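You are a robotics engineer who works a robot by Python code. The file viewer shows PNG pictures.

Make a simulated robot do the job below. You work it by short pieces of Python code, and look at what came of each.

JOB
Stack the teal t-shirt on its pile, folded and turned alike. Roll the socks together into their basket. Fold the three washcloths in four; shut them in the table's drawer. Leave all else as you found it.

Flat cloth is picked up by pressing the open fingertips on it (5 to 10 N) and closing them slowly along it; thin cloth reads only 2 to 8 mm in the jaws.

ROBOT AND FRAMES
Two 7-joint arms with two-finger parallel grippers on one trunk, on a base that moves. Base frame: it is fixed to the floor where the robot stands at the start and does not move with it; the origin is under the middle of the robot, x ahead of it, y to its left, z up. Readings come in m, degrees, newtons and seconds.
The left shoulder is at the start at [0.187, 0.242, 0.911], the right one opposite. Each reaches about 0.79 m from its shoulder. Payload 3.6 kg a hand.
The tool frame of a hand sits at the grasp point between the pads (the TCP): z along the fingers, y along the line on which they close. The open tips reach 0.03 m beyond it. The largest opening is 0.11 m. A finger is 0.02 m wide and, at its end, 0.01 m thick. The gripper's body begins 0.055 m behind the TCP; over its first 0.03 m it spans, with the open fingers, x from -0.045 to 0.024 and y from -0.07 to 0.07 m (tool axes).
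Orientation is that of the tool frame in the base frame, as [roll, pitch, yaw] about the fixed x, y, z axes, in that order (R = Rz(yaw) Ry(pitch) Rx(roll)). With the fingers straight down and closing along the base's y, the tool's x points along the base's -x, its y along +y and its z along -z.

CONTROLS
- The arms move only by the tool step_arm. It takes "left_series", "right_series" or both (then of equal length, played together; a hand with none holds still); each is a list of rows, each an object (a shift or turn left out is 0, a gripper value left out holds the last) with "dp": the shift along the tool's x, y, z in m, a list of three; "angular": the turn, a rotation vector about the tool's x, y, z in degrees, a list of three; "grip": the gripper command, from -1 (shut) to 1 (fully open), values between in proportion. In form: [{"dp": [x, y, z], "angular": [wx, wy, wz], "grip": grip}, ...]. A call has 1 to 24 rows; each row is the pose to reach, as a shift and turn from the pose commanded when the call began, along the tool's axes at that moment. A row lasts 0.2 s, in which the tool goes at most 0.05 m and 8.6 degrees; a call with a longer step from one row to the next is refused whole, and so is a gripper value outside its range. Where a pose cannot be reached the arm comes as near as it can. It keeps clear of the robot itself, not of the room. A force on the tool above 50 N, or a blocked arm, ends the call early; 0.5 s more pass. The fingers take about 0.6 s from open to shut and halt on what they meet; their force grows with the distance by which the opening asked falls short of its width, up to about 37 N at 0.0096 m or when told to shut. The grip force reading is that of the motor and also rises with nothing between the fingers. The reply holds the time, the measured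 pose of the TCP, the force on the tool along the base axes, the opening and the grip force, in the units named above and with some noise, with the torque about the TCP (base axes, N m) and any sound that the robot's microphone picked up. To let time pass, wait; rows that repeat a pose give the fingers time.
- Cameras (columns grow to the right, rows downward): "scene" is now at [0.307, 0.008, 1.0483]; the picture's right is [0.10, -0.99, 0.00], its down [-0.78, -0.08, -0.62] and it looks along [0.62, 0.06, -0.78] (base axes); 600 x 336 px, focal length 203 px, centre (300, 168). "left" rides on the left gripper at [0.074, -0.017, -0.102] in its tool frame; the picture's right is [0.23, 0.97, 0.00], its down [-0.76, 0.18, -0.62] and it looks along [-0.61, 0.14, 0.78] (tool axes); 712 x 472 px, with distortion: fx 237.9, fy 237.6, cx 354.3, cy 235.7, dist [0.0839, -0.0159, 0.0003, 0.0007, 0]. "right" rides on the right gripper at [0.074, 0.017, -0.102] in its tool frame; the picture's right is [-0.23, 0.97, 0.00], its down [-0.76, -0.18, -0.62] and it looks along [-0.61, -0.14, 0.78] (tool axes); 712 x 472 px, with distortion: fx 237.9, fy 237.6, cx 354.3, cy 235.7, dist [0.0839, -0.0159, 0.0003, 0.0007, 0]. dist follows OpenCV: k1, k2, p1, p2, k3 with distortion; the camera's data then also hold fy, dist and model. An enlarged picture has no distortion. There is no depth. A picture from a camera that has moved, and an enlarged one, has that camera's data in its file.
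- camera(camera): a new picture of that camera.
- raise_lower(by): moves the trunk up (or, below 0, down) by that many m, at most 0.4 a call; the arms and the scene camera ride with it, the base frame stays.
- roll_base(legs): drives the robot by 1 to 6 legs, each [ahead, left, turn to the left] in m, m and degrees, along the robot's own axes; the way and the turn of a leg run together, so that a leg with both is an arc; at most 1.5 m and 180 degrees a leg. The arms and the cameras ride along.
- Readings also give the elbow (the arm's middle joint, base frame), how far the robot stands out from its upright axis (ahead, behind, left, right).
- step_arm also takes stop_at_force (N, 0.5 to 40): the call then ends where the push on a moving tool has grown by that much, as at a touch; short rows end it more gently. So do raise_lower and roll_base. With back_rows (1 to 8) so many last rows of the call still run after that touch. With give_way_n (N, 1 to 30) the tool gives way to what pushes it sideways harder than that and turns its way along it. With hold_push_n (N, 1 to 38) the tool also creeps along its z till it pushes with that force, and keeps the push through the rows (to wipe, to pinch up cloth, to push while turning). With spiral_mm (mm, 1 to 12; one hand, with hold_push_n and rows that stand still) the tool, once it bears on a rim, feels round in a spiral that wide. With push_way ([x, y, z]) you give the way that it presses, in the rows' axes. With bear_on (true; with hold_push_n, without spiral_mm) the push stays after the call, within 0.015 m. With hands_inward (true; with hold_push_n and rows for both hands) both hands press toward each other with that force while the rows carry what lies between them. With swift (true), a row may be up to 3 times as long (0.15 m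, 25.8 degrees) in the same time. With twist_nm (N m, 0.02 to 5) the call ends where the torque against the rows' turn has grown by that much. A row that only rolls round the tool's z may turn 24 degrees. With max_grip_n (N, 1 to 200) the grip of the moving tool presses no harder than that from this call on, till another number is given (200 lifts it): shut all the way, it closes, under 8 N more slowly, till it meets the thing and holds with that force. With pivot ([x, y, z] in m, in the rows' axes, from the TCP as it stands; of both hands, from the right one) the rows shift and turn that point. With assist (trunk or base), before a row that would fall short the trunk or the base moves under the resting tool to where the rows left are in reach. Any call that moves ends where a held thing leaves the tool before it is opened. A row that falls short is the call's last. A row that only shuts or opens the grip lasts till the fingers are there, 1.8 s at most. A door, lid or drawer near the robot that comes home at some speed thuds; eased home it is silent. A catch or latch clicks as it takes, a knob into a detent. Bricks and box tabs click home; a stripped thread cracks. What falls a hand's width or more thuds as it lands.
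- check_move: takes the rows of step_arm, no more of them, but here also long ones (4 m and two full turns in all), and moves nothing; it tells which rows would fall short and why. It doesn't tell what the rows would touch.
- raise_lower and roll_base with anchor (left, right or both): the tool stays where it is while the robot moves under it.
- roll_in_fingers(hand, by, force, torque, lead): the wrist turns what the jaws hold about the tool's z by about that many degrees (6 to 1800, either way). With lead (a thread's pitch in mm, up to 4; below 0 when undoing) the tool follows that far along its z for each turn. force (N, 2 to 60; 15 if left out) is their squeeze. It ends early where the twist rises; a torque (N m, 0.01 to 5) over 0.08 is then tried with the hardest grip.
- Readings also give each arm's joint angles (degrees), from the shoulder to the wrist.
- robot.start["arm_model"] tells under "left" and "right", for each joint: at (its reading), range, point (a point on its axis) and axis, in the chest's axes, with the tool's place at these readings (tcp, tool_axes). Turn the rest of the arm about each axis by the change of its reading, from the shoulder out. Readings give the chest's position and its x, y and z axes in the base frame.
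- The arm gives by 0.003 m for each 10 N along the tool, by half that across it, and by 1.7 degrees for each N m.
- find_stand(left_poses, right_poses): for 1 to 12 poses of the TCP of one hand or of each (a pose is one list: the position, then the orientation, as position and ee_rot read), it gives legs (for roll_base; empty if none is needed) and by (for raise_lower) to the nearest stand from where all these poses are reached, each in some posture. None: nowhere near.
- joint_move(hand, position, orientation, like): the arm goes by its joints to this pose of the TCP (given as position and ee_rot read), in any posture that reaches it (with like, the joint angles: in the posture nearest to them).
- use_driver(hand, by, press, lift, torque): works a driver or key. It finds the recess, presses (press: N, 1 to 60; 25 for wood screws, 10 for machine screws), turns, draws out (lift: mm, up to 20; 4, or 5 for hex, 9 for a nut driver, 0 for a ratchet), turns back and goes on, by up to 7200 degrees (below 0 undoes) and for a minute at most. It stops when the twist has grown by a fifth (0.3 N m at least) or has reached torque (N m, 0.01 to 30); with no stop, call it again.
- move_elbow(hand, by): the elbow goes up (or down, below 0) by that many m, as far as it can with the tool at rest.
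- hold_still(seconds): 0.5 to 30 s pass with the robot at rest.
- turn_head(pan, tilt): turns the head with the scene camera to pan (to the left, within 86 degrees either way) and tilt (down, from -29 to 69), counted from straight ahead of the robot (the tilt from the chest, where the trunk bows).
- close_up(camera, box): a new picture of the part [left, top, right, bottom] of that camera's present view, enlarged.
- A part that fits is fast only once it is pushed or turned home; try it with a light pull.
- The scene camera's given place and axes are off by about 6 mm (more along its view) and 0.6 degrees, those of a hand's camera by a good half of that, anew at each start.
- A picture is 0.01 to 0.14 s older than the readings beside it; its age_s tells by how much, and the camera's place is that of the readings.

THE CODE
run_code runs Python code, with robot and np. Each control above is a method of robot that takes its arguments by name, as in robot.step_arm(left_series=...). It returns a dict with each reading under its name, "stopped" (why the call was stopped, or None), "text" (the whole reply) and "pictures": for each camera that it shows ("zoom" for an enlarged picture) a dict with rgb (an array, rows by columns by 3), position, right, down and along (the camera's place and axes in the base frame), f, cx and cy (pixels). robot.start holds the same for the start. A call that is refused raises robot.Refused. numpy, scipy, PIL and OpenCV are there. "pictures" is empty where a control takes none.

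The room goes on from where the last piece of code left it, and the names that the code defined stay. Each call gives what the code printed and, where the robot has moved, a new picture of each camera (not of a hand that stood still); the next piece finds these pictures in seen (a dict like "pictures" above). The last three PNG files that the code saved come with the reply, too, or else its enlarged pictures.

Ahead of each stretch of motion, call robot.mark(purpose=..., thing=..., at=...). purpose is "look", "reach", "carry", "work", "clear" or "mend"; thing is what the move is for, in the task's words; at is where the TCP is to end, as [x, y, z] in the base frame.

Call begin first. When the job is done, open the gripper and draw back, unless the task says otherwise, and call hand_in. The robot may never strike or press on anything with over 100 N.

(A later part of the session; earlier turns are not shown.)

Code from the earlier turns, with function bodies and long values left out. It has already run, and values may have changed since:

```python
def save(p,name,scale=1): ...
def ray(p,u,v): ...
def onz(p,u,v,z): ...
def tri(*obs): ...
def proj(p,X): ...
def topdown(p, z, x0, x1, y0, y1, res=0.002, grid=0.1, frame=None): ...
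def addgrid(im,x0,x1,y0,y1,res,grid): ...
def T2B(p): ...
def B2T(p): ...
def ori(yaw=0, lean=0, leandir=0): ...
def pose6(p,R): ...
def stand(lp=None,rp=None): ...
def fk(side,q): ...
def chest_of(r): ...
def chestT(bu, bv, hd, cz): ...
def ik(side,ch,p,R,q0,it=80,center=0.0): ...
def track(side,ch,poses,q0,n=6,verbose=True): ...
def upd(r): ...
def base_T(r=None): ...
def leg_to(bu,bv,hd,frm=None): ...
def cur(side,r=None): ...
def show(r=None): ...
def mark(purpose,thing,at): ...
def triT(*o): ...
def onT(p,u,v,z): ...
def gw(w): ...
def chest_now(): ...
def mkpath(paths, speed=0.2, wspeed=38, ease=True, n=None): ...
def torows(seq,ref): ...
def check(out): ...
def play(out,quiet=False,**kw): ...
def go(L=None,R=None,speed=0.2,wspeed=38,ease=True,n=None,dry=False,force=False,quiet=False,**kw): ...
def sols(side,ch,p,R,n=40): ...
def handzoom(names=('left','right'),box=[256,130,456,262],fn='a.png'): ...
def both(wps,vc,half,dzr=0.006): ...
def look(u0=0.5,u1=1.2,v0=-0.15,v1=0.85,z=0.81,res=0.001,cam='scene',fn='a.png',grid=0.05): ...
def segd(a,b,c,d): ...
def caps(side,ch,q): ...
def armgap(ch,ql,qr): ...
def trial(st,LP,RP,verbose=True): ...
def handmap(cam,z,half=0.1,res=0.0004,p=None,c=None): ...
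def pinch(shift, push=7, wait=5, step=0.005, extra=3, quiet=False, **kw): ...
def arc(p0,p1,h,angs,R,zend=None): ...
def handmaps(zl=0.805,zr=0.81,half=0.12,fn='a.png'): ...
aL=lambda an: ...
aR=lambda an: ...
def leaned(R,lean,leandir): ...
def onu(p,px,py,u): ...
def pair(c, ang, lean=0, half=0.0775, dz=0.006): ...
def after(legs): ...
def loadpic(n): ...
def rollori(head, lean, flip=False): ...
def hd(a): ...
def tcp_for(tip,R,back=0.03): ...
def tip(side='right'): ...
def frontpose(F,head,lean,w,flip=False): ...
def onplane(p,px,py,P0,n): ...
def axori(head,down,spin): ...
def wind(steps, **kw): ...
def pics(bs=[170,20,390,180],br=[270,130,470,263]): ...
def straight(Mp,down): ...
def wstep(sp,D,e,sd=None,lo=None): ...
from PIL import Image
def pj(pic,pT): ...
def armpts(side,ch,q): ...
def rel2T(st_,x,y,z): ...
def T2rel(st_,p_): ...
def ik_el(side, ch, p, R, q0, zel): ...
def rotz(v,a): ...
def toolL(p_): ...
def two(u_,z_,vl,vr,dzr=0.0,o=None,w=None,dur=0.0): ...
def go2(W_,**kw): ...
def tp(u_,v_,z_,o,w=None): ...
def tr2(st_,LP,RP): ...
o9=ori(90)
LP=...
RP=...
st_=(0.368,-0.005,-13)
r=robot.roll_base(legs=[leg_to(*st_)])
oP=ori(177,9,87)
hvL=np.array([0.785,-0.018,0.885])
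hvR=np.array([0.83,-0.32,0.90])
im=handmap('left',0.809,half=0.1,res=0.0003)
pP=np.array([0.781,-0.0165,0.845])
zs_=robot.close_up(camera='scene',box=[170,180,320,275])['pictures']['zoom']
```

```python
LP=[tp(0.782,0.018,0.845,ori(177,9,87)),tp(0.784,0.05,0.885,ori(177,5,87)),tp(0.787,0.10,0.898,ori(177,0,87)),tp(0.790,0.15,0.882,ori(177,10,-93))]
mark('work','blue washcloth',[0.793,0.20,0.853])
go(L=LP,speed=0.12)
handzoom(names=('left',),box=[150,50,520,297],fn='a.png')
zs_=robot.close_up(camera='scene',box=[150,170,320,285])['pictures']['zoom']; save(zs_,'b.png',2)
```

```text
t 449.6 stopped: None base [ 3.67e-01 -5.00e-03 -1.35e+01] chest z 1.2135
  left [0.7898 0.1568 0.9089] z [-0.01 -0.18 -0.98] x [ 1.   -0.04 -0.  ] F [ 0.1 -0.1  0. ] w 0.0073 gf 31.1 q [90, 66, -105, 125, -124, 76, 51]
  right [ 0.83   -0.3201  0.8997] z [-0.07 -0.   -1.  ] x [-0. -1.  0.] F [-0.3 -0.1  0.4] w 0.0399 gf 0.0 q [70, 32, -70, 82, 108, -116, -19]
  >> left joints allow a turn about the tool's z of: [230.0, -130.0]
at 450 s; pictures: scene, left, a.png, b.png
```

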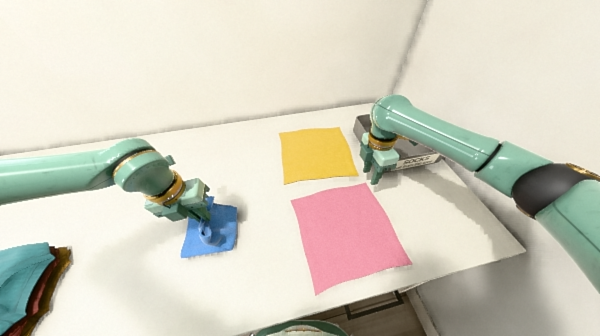

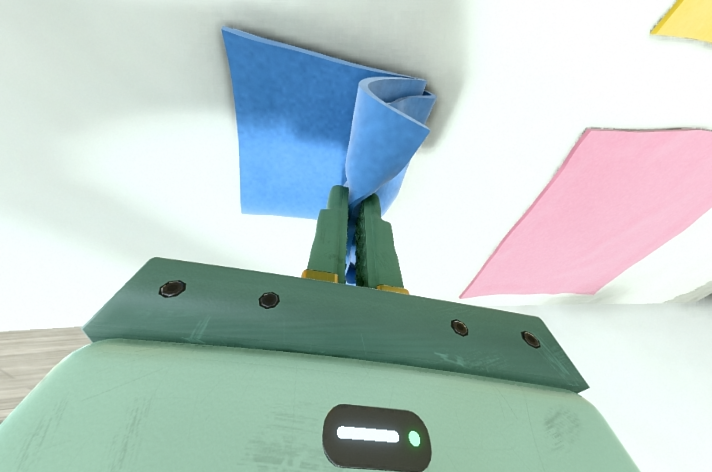

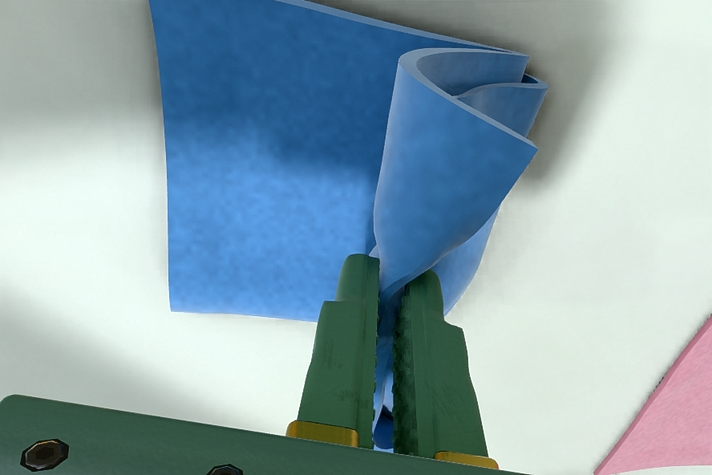

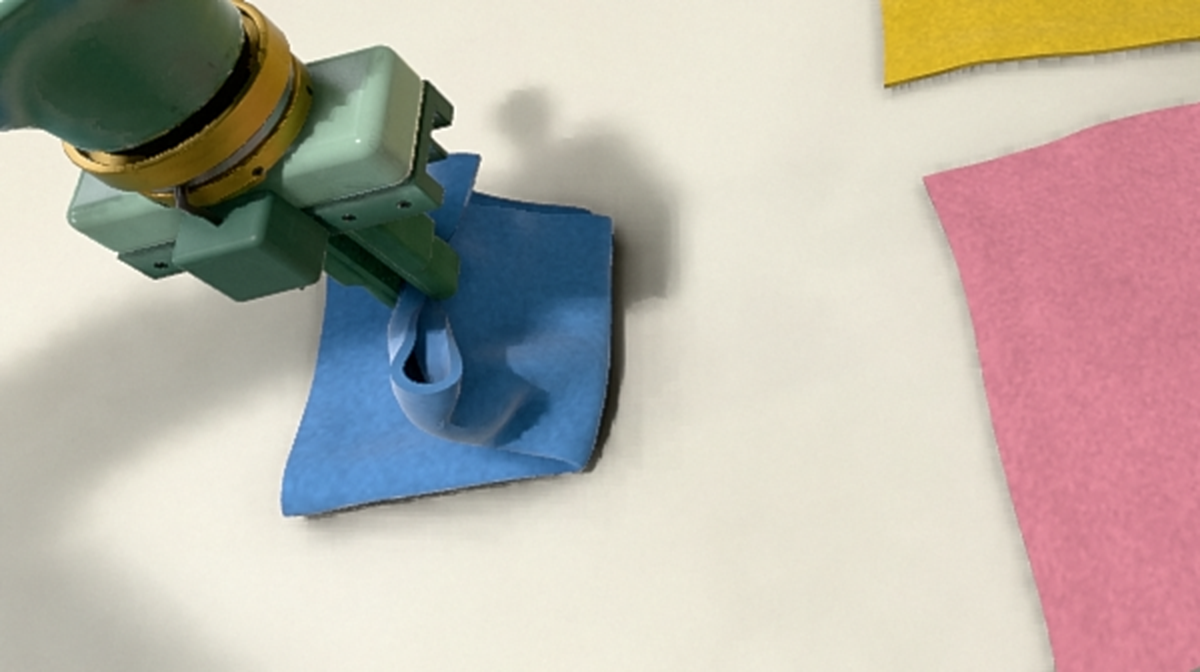

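```python
pl_=seen['left']
c1=onT(pl_,223,28,0.811); c2=onT(pl_,241,213,0.818); print(c1,c2)
um=(c1[0]+c2[0])/2; vm=(c1[1]+c2[1])/2; print(um,vm)
oE=ori(178,32,-92)
LP=[tp(um-0.001,vm-0.045,0.856,ori(178,24,-92)),tp(um-0.001,vm-0.031,0.826,oE)]
go(L=LP,speed=0.1)
handzoom(names=('left',),box=[180,60,520,287],fn='a.png')
zs_=robot.close_up(camera='scene',box=[150,170,320,285])['pictures']['zoom']; save(zs_,'b.png',2)
```

```text
[0.8537 0.2285 0.811 ] [0.732  0.2328 0.818 ]
0.79285 0.23065000000000002
t 451.4 stopped: None base [ 3.67e-01 -5.00e-03 -1.35e+01] chest z 1.2135
  left [0.7932 0.2152 0.8518] z [-0.02 -0.53 -0.85] x [ 1.   -0.04  0.  ] F [ 0.4 -0.1 -0.3] w 0.007 gf 29.9 q [74, 79, -104, 113, -89, 44, 18]
  right [ 0.8301 -0.3201  0.8997] z [-0.07 -0.   -1.  ] x [-0. -1.  0.] F [-0.  -0.3  0.3] w 0.0399 gf 0.0 q [70, 32, -70, 82, 108, -116, -19]
  >> left joints allow a turn about the tool's z of: [190.0, -150.0]
at 452 s; pictures: scene, left, a.png, b.png
```

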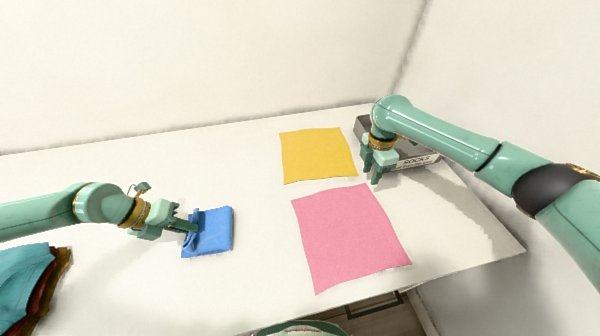

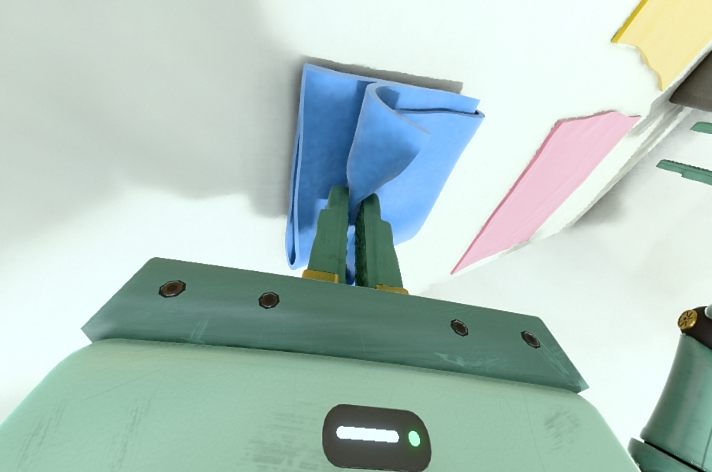

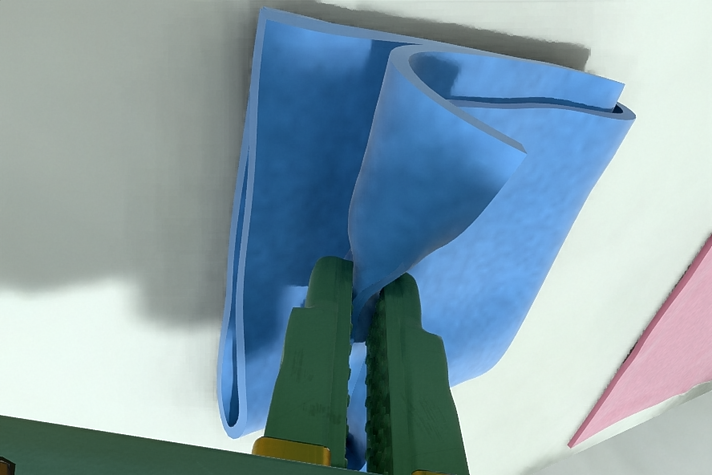

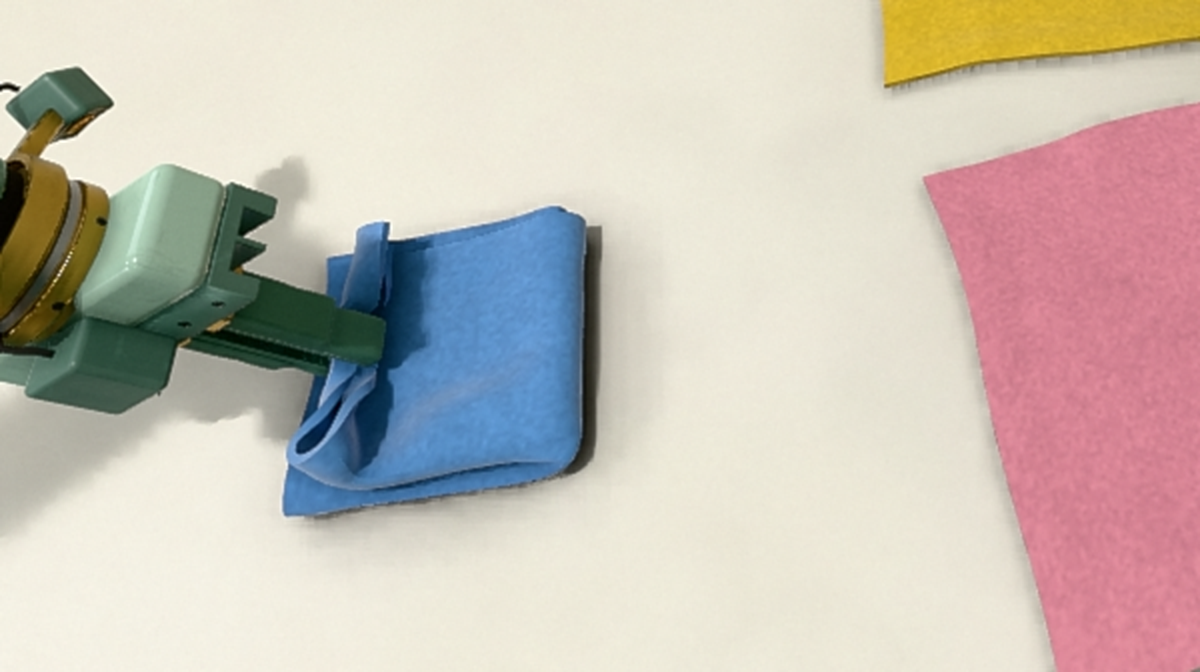

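```python
pL,RL=cur('left')
mark('clear','blue washcloth',pL+np.array([0,0.04,0.06]))
LP=[(pL+np.array([0,0.012,0.006]),oE,0.032),(pL+np.array([0,0.034,0.012]),oE,0.034),(pL+np.array([0,0.04,0.05]),ori(172,20,-92),0.036)]
go(L=LP,n=10)
handzoom(names=('left',),box=[230,60,570,287],fn='a.png')
zs_=robot.close_up(camera='scene',box=[150,170,320,285])['pictures']['zoom']; save(zs_,'b.png',2)
```

```text
t 454.0 stopped: None base [ 3.67e-01 -5.00e-03 -1.35e+01] chest z 1.2135
  left [0.7933 0.255  0.9013] z [-0.02 -0.34 -0.94] x [ 0.99 -0.13  0.03] F [ 0.3 -0.3 -0.4] w 0.0359 gf 0.1 q [81, 85, -99, 120, -106, 64, 18]
  right [ 0.8301 -0.3199  0.8997] z [-0.07 -0.   -1.  ] x [-0. -1.  0.] F [-0.2 -0.1  0.4] w 0.0399 gf 0.0 q [70, 32, -70, 82, 108, -116, -19]
  >> left joints allow a turn about the tool's z of: [190.0, -150.0]
at 454 s; pictures: scene, left, a.png, b.png
```

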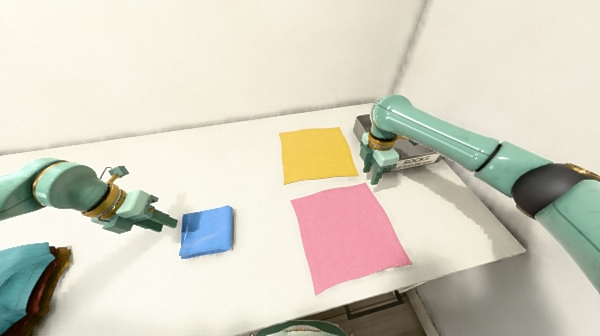

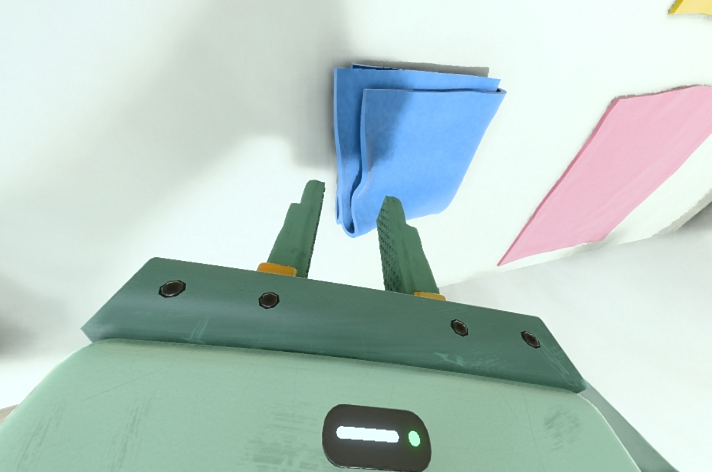

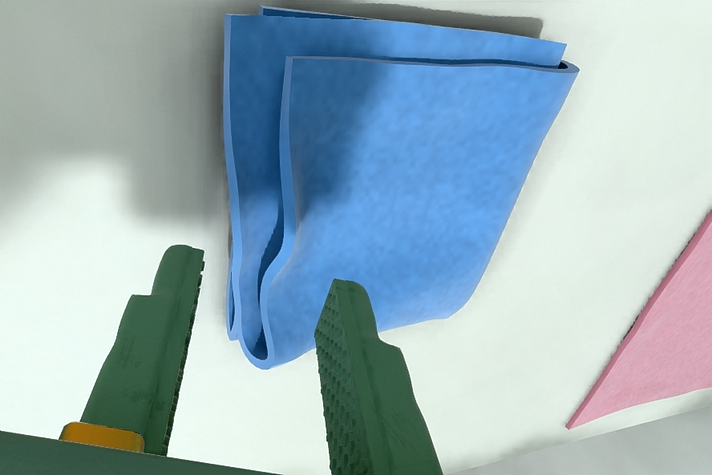

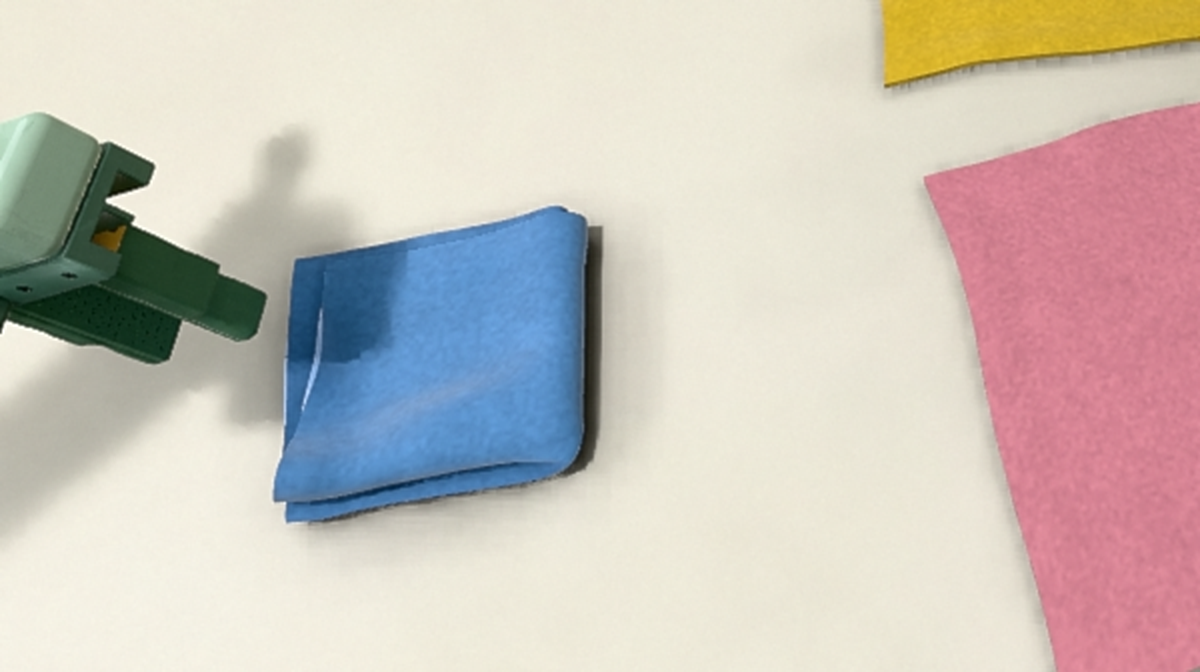

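```python
oF=ori(90,4,180)
hvL=np.array([0.825,-0.096,0.885])
mark('reach','pink washcloth',hvL)
go(L=[(np.array([0.80,0.12,0.925]),ori(145,8,-120),0.038),(hvL,oF,0.038)],speed=0.22,wspeed=42)
handmaps(0.806,0.811,half=0.08)
```

```text
t 456.9 stopped: None base [ 3.67e-01 -5.00e-03 -1.35e+01] chest z 1.213
  left [ 0.8244 -0.0961  0.8859] z [-0.07 -0.   -1.  ] x [ 0. -1.  0.] F [ 0.   0.3 -0.2] w 0.0388 gf 0.1 q [91, 10, -107, 82, -114, 85, -29]
  right [ 0.8302 -0.32    0.8996] z [-0.07 -0.   -1.  ] x [-0. -1.  0.] F [-0.3 -0.1  0.3] w 0.0399 gf 0.0 q [70, 32, -70, 82, 108, -116, -19]
  >> left joints allow a turn about the tool's z of: [140.0, -220.0]
at 457 s; pictures: scene, left, a.png
```

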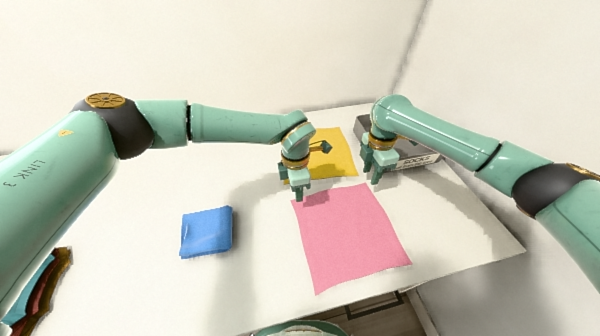

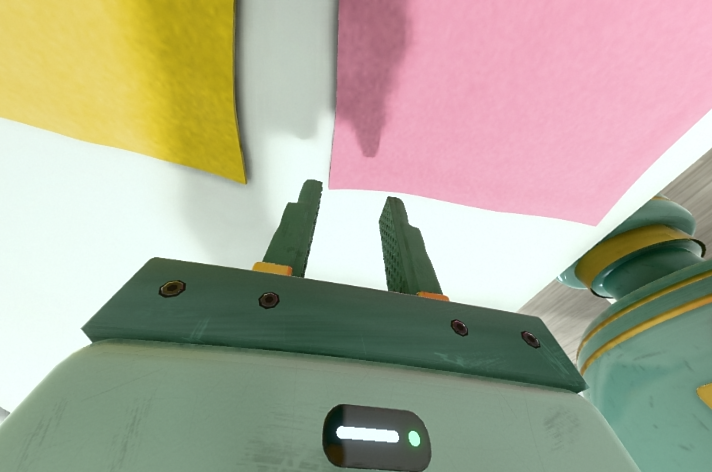

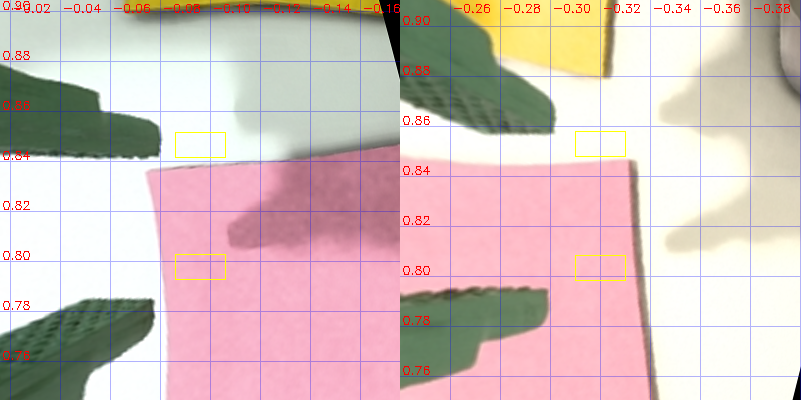

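```python
pL=np.array([0.8255,-0.096,0.840]); pR=np.array([0.836,-0.312,0.846])
mark('reach','pink washcloth',pL)
go(L=[(pL,oF,0.038)],R=[(pR,oF,0.038)],speed=0.1,quiet=True)
pinch({'left':np.array([-0.017,0,0]),'right':np.array([-0.017,0,0])},push=6)
handzoom(box=[230,90,480,257],fn='a.png')
```

```text
t 461.4 stopped: None base [ 3.67e-01 -5.00e-03 -1.35e+01] chest z 1.2131
  left [ 0.8083 -0.0966  0.8324] z [-0.06 -0.   -1.  ] x [-0.01 -1.    0.01] F [ 2.1 -0.3  5.7] w 0.007 gf 13.8 q [85, 9, -109, 80, -117, 80, -26]
  right [ 0.8189 -0.3122  0.8386] z [-0.07  0.   -1.  ] x [ 0. -1. -0.] F [1.8 0.2 5.7] w 0.006 gf 11.8 q [64, 31, -70, 80, 99, -108, -24]
  >> left joints allow a turn about the tool's z of: [150.0, -220.0]
  >> right joints allow a turn about the tool's z of: [200.0, -150.0]
at 461 s; pictures: scene, right, left, a.png
```

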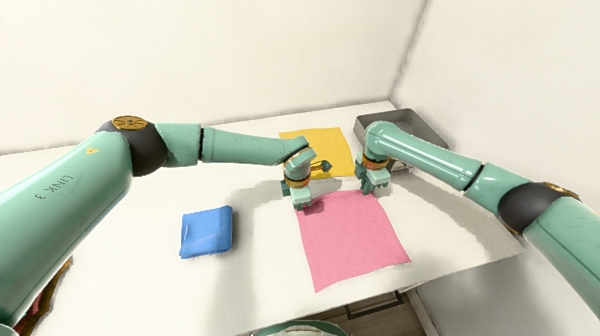

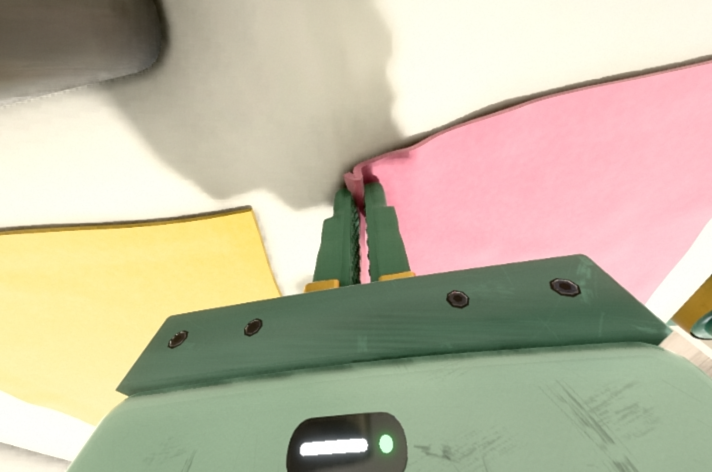

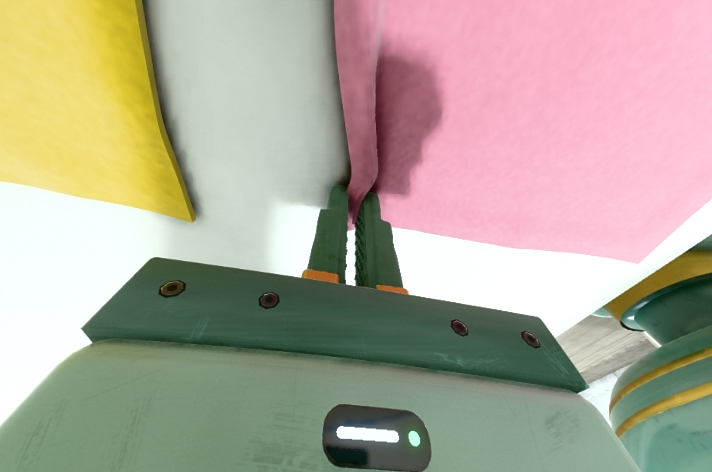

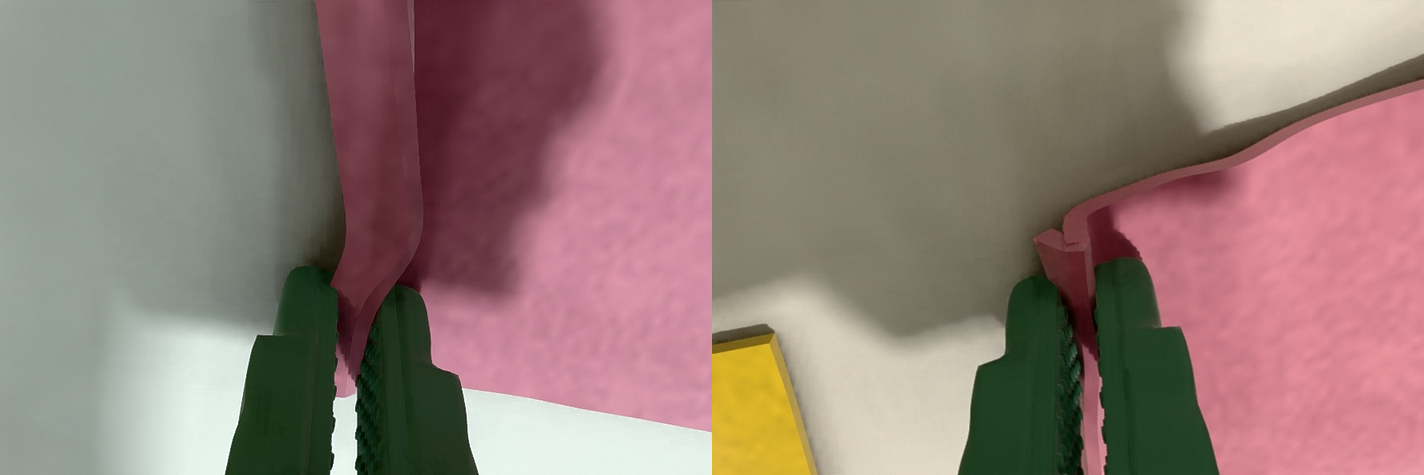

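```python
sp_=0.2135
def pr2(u_,v_,z_,o=None,du=0.008): 
    o=ori(90) if o is None else o
    return (np.array([u_,v_,z_]),o,None),(np.array([u_+du,v_-sp_,z_+0.005]),o,None)
W_=[pr2(0.79,-0.094,0.90),pr2(0.745,-0.065,1.0),pr2(0.705,0.0,1.08,du=0.004),pr2(0.685,0.056,1.088,du=0.0)]
mark('carry','pink washcloth',W_[-1][0][0])
go2(W_,speed=0.2,quiet=True)
W_=[pr2(0.688,0.058,1.05,du=0),pr2(0.76,0.058,0.997,du=0),pr2(0.865,0.058,0.96,du=0)]
mark('work','pink washcloth',W_[-1][0][0])
go2(W_,speed=0.14)
zs_=robot.close_up(camera='scene',box=[200,130,400,280])['pictures']['zoom']; save(zs_,'b.png',2)
look(0.6,0.95,-0.3,0.25,z=0.81,res=0.0006,fn='a.png')
```

```text
t 466.7 stopped: None base [ 3.67e-01 -5.00e-03 -1.35e+01] chest z 1.2134
  left [0.8644 0.0582 0.9593] z [-0.    0.01 -1.  ] x [ 0.   -1.   -0.01] F [ 0.3 -0.  -0.1] w 0.0065 gf 12.5 q [103, 38, -109, 104, -115, 89, -37]
  right [ 0.8659 -0.1552  0.9649] z [-0.  0. -1.] x [ 0. -1. -0.] F [-0.2  0.1  0. ] w 0.0053 gf 8.6 q [81, 12, -76, 77, 112, -119, 0]
  >> left joints allow a turn about the tool's z of: [140.0, -240.0]
  >> right joints allow a turn about the tool's z of: [210.0, -190.0]
at 467 s; pictures: scene, right, left, b.png, a.png
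```

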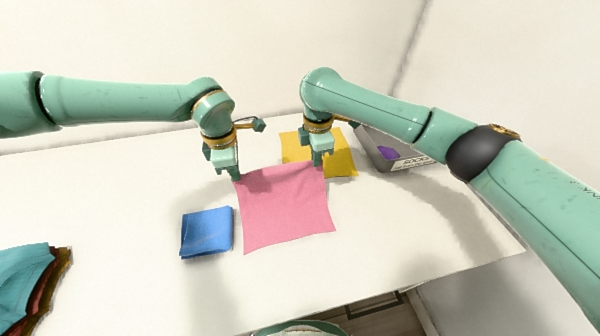

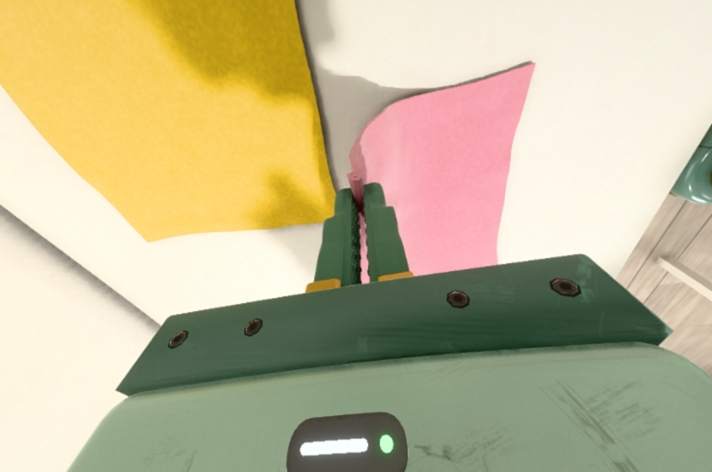

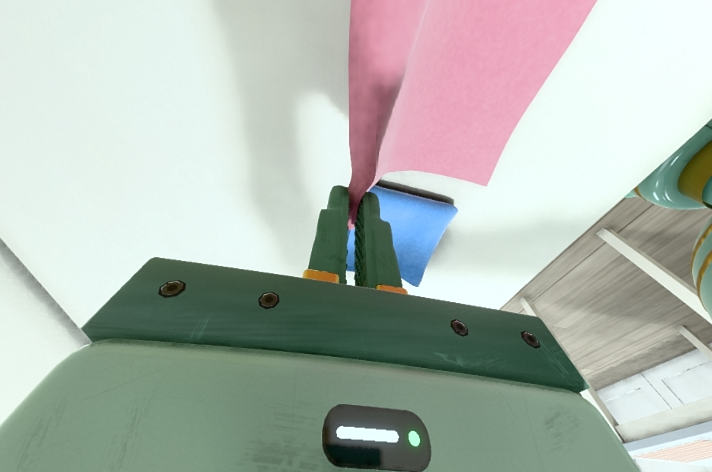

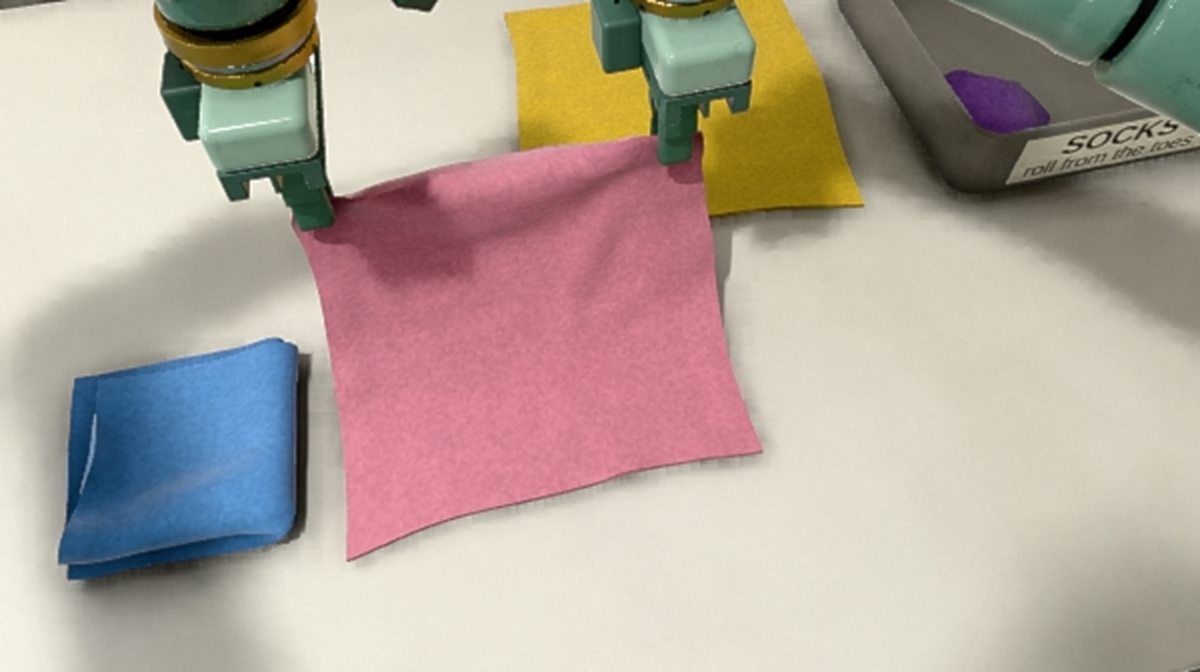

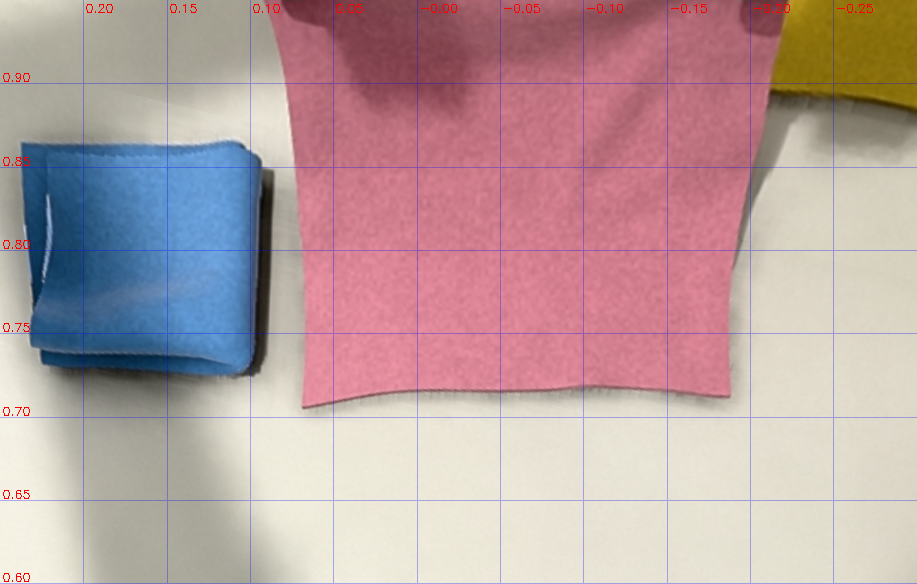

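```python
cL=onT(seen['left'],487,186,0.805); cR=onT(seen['right'],534,63,0.810); cR[0]+=0.004; print(cL,cR)
uL=cL[0]+0.035; uR=cR[0]+0.035
vL=cL[1]-0.021; vR=cR[1]+0.021; print(uL,uR,vL,vR,vL-vR)
vm=(vL+vR)/2; vL=vm+0.1065; vR=vm-0.1065
oE=ori(90,16,0)
LP=[tp(uL+0.092,vL,0.922,ori(90,4,0)),tp(uL+0.048,vL,0.893,ori(90,10,0)),tp(uL+0.014,vL,0.853,oE),tp(uL,vL,0.817,oE)]
RP=[tp(uR+0.092,vR,0.927,ori(90,4,0)),tp(uR+0.048,vR,0.898,ori(90,10,0)),tp(uR+0.014,vR,0.858,oE),tp(uR,vR,0.822,oE)]
mark('work','pink washcloth',LP[-1][0])
go(L=LP,R=RP,speed=0.12)
handzoom(box=[200,70,500,270],fn='a.png')
```

```text
[0.7035 0.0773 0.805 ] [ 0.7109 -0.1765  0.81  ]
0.7385 0.7459 0.05629999999999999 -0.1555 0.2118
t 469.3 stopped: None base [ 3.67e-01 -5.00e-03 -1.35e+01] chest z 1.2136
  left [0.7302 0.0556 0.8456] z [ 0.28 -0.01 -0.96] x [ 0.   -1.    0.01] F [0.  0.  0.5] w 0.0065 gf 12.3 q [88, 32, -123, 129, -163, 90, 7]
  right [ 0.7375 -0.1568  0.8502] z [ 0.28 -0.01 -0.96] x [-0.   -1.    0.01] F [-0.5 -0.7  1.7] w 0.0051 gf 8.3 q [60, 28, -85, 115, 73, -106, 15]
  >> left joints allow a turn about the tool's z of: [210.0, -160.0]
  >> right joints allow a turn about the tool's z of: [190.0, -200.0]
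at 469 s; pictures: scene, right, left, a.png
```

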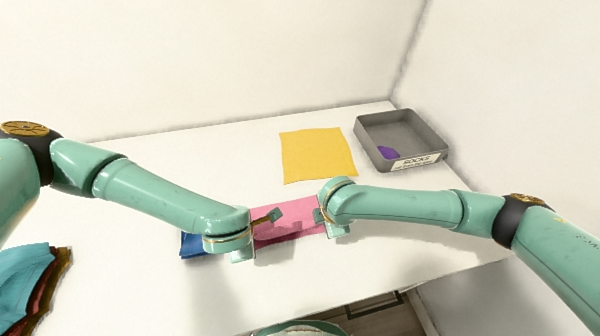

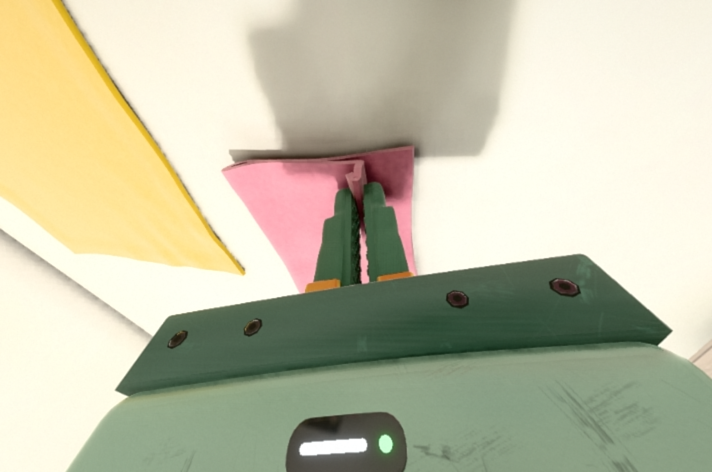

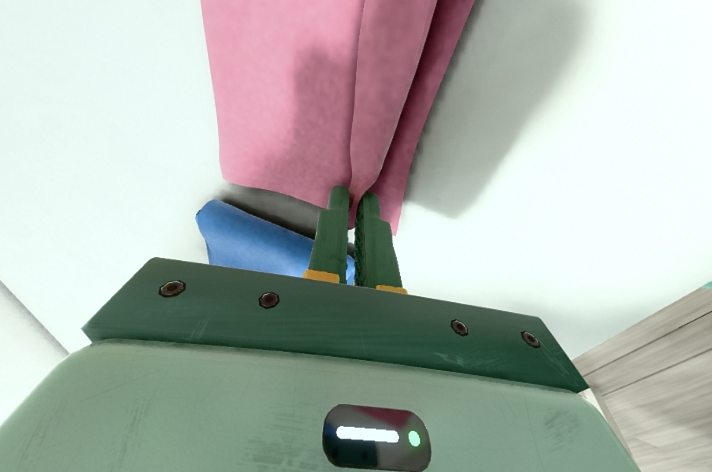

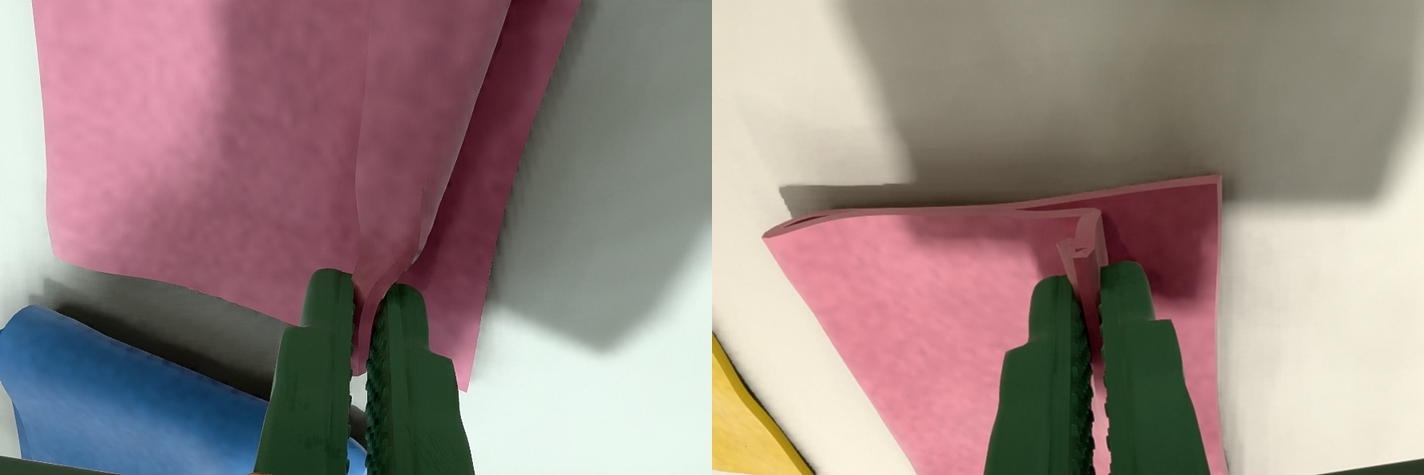

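```python
pL,RL=cur('left'); pR,RR=cur('right')
bk=np.array([-1.,0,0]); up=np.array([0,0,1.])
mark('clear','pink washcloth',pL+bk*0.025+up*0.05)
LP=[(pL+bk*0.011+up*0.003,ori(90,12,0),0.034),(pL+bk*0.027+up*0.012,ori(90,7,0),0.036),(pL+bk*0.025+up*0.045,ori(95,2,0),0.038)]
RP=[(pR+bk*0.011+up*0.003,ori(90,12,0),0.034),(pR+bk*0.027+up*0.012,ori(90,7,0),0.036),(pR+bk*0.025+up*0.045,ori(90,2,0),0.038)]
go(L=LP,R=RP,n=8,quiet=True)
oP=ori(180,9,90); oN=ori(90,4,0)
hvL=np.array([0.772,-0.168,0.885]); hvR=np.array([0.885,-0.305,0.90])
mark('reach','pink washcloth',hvL)
go(L=[(np.array([0.735,-0.03,0.905]),ori(135,4,90),0.04),(hvL,oP,0.04)],R=[(np.array([0.80,-0.27,0.91]),ori(90,3,0),0.038),(hvR,oN,0.038)],speed=0.2,wspeed=42)
handmaps(0.809,0.811,half=0.1)
look(0.6,0.95,-0.3,0.25,z=0.81,res=0.0006,fn='b.png')
```

```text
t 474.3 stopped: None base [ 3.67e-01 -5.00e-03 -1.35e+01] chest z 1.2137
  left [ 0.7723 -0.1685  0.884 ] z [-0.    0.16 -0.99] x [ 1.    0.01 -0.  ] F [ 0.2  0.1 -0.1] w 0.0405 gf 0.0 q [81, -7, -96, 70, -138, 109, 57]
  right [ 0.8856 -0.3046  0.8996] z [ 0.06  0.   -1.  ] x [ 0. -1. -0.] F [-0.3 -0.3  0.4] w 0.0381 gf 0.0 q [72, 26, -70, 73, 98, -107, -27]
  >> left joints allow a turn about the tool's z of: [240.0, -120.0]
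  >> right joints allow a turn about the tool's z of: [200.0, -140.0]
at 474 s; pictures: scene, right, left, a.png, b.png
```

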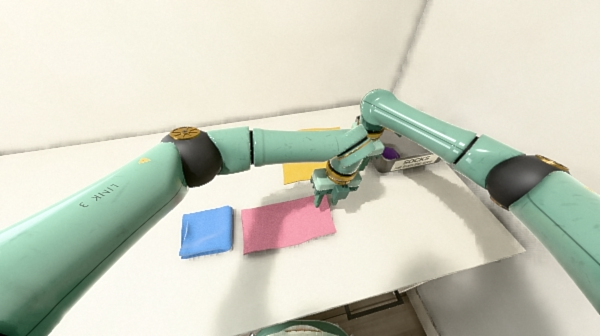

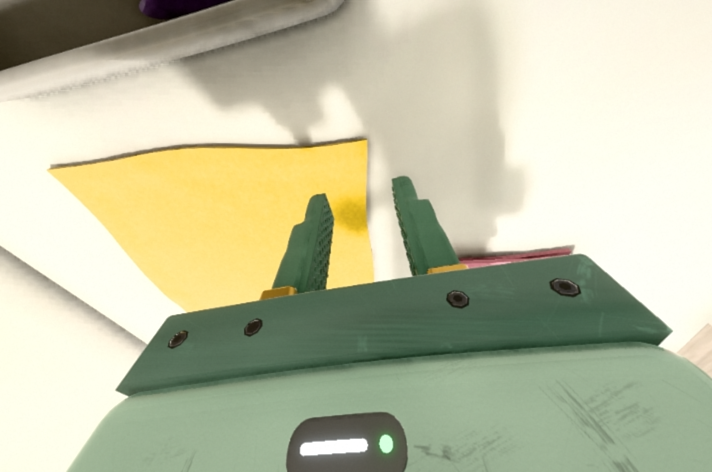

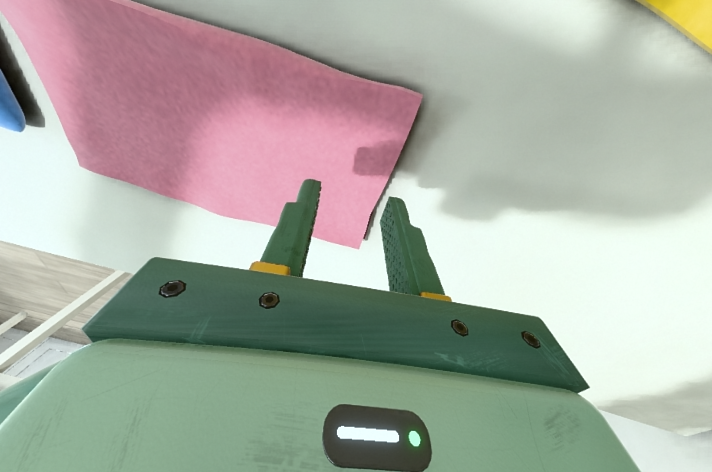

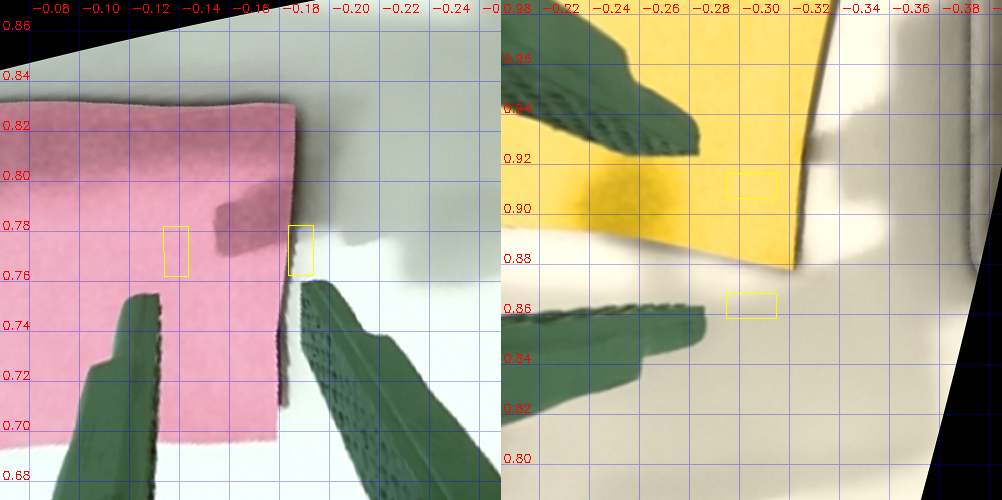

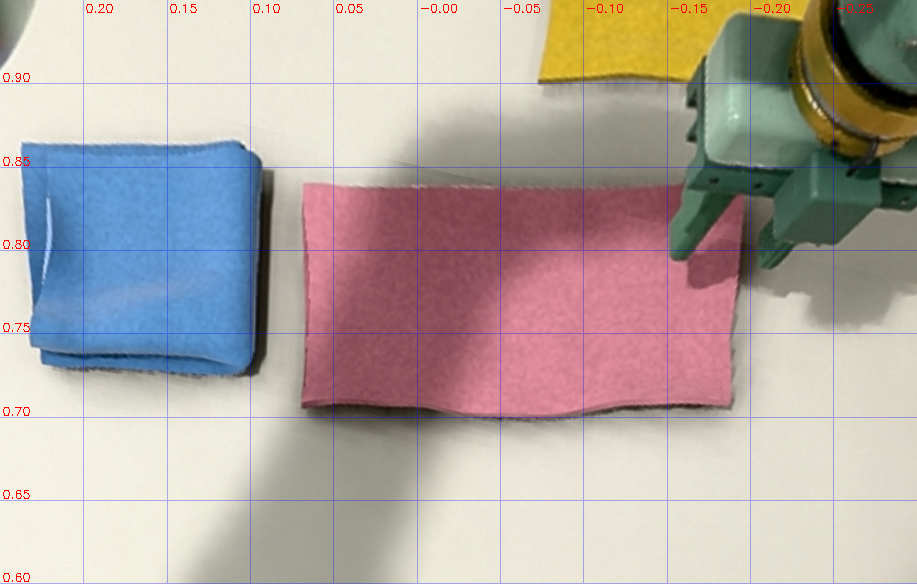

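```python
oP=ori(178,9,88)
pP=np.array([0.767,-0.1735,0.845])
mark('reach','pink washcloth',pP)
go(L=[(pP,oP,0.04)],speed=0.1,quiet=True)
pinch({'left':hd(88)*0.0155},push=6)
handzoom(names=('left',),box=[230,70,480,262],fn='a.png')
```

```text
t 478.3 stopped: None base [ 3.67e-01 -5.00e-03 -1.35e+01] chest z 1.2137
  left [ 0.7668 -0.157   0.8353] z [ 0.01  0.16 -0.99] x [ 1.   -0.04  0.  ] F [-0.4 -2.   6.4] w 0.0088 gf 23.0 q [76, -6, -99, 69, -140, 104, 58]
  right [ 0.8849 -0.3048  0.8995] z [ 0.06  0.   -1.  ] x [ 0. -1. -0.] F [-0.4 -0.2  0.2] w 0.0381 gf 0.1 q [72, 26, -70, 73, 98, -107, -27]
  >> left joints allow a turn about the tool's z of: [240.0, -120.0]
at 478 s; pictures: scene, left, a.png
```

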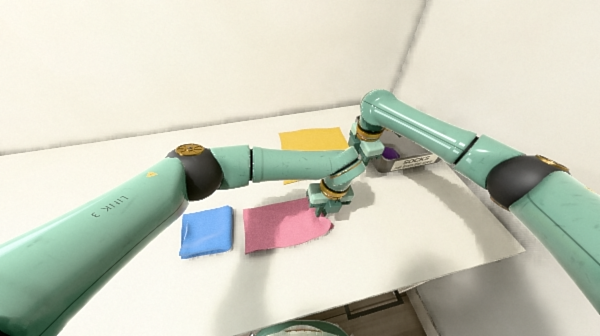

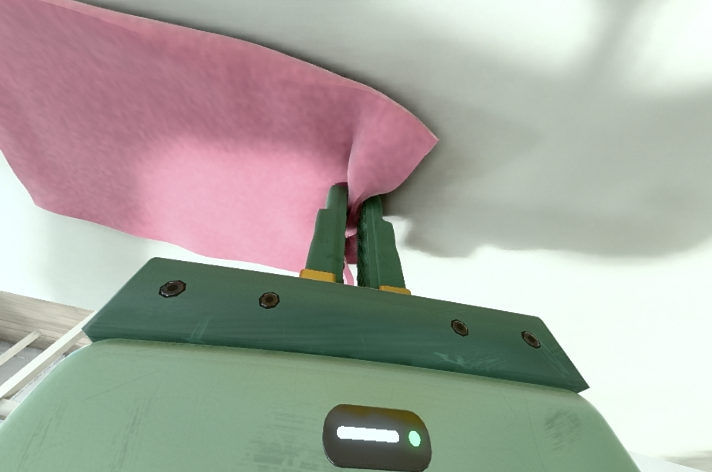

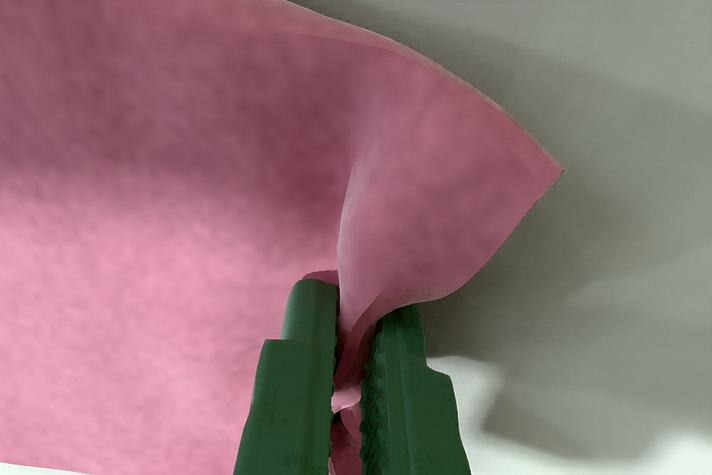

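```python
v0=-0.152; v1=0.044; um=0.768
oE=ori(180,30,-90)
LP=[tp(0.767,v0+0.014,0.845,ori(178,9,88)),tp(0.767,v0+0.047,0.885,ori(179,5,89)),tp(um,v0+0.097,0.898,ori(180)),tp(um,v0+0.147,0.884,ori(180,10,-90)),tp(um,v1-0.014,0.856,ori(180,23,-90)),tp(um,v1,0.826,oE)]
mark('work','pink washcloth',LP[-1][0])
go(L=LP,speed=0.12)
handzoom(names=('left',),box=[180,60,520,287],fn='a.png')
zs_=robot.close_up(camera='scene',box=[170,170,330,280])['pictures']['zoom']; save(zs_,'b.png',2)
```

```text
t 481.6 stopped: None base [ 3.67e-01 -5.00e-03 -1.35e+01] chest z 1.2137
  left [0.7678 0.0609 0.8498] z [ 0.   -0.5  -0.87] x [1. 0. 0.] F [ 0.6 -0.2  0.1] w 0.0078 gf 19.3 q [54, 57, -79, 120, -131, 59, 58]
  right [ 0.8852 -0.3046  0.8996] z [ 0.06 -0.   -1.  ] x [ 0. -1.  0.] F [-0.3 -0.3  0.3] w 0.0381 gf 0.0 q [72, 26, -70, 73, 98, -107, -27]
  >> left joints allow a turn about the tool's z of: [280.0, -150.0]
at 482 s; pictures: scene, left, a.png, b.png
```

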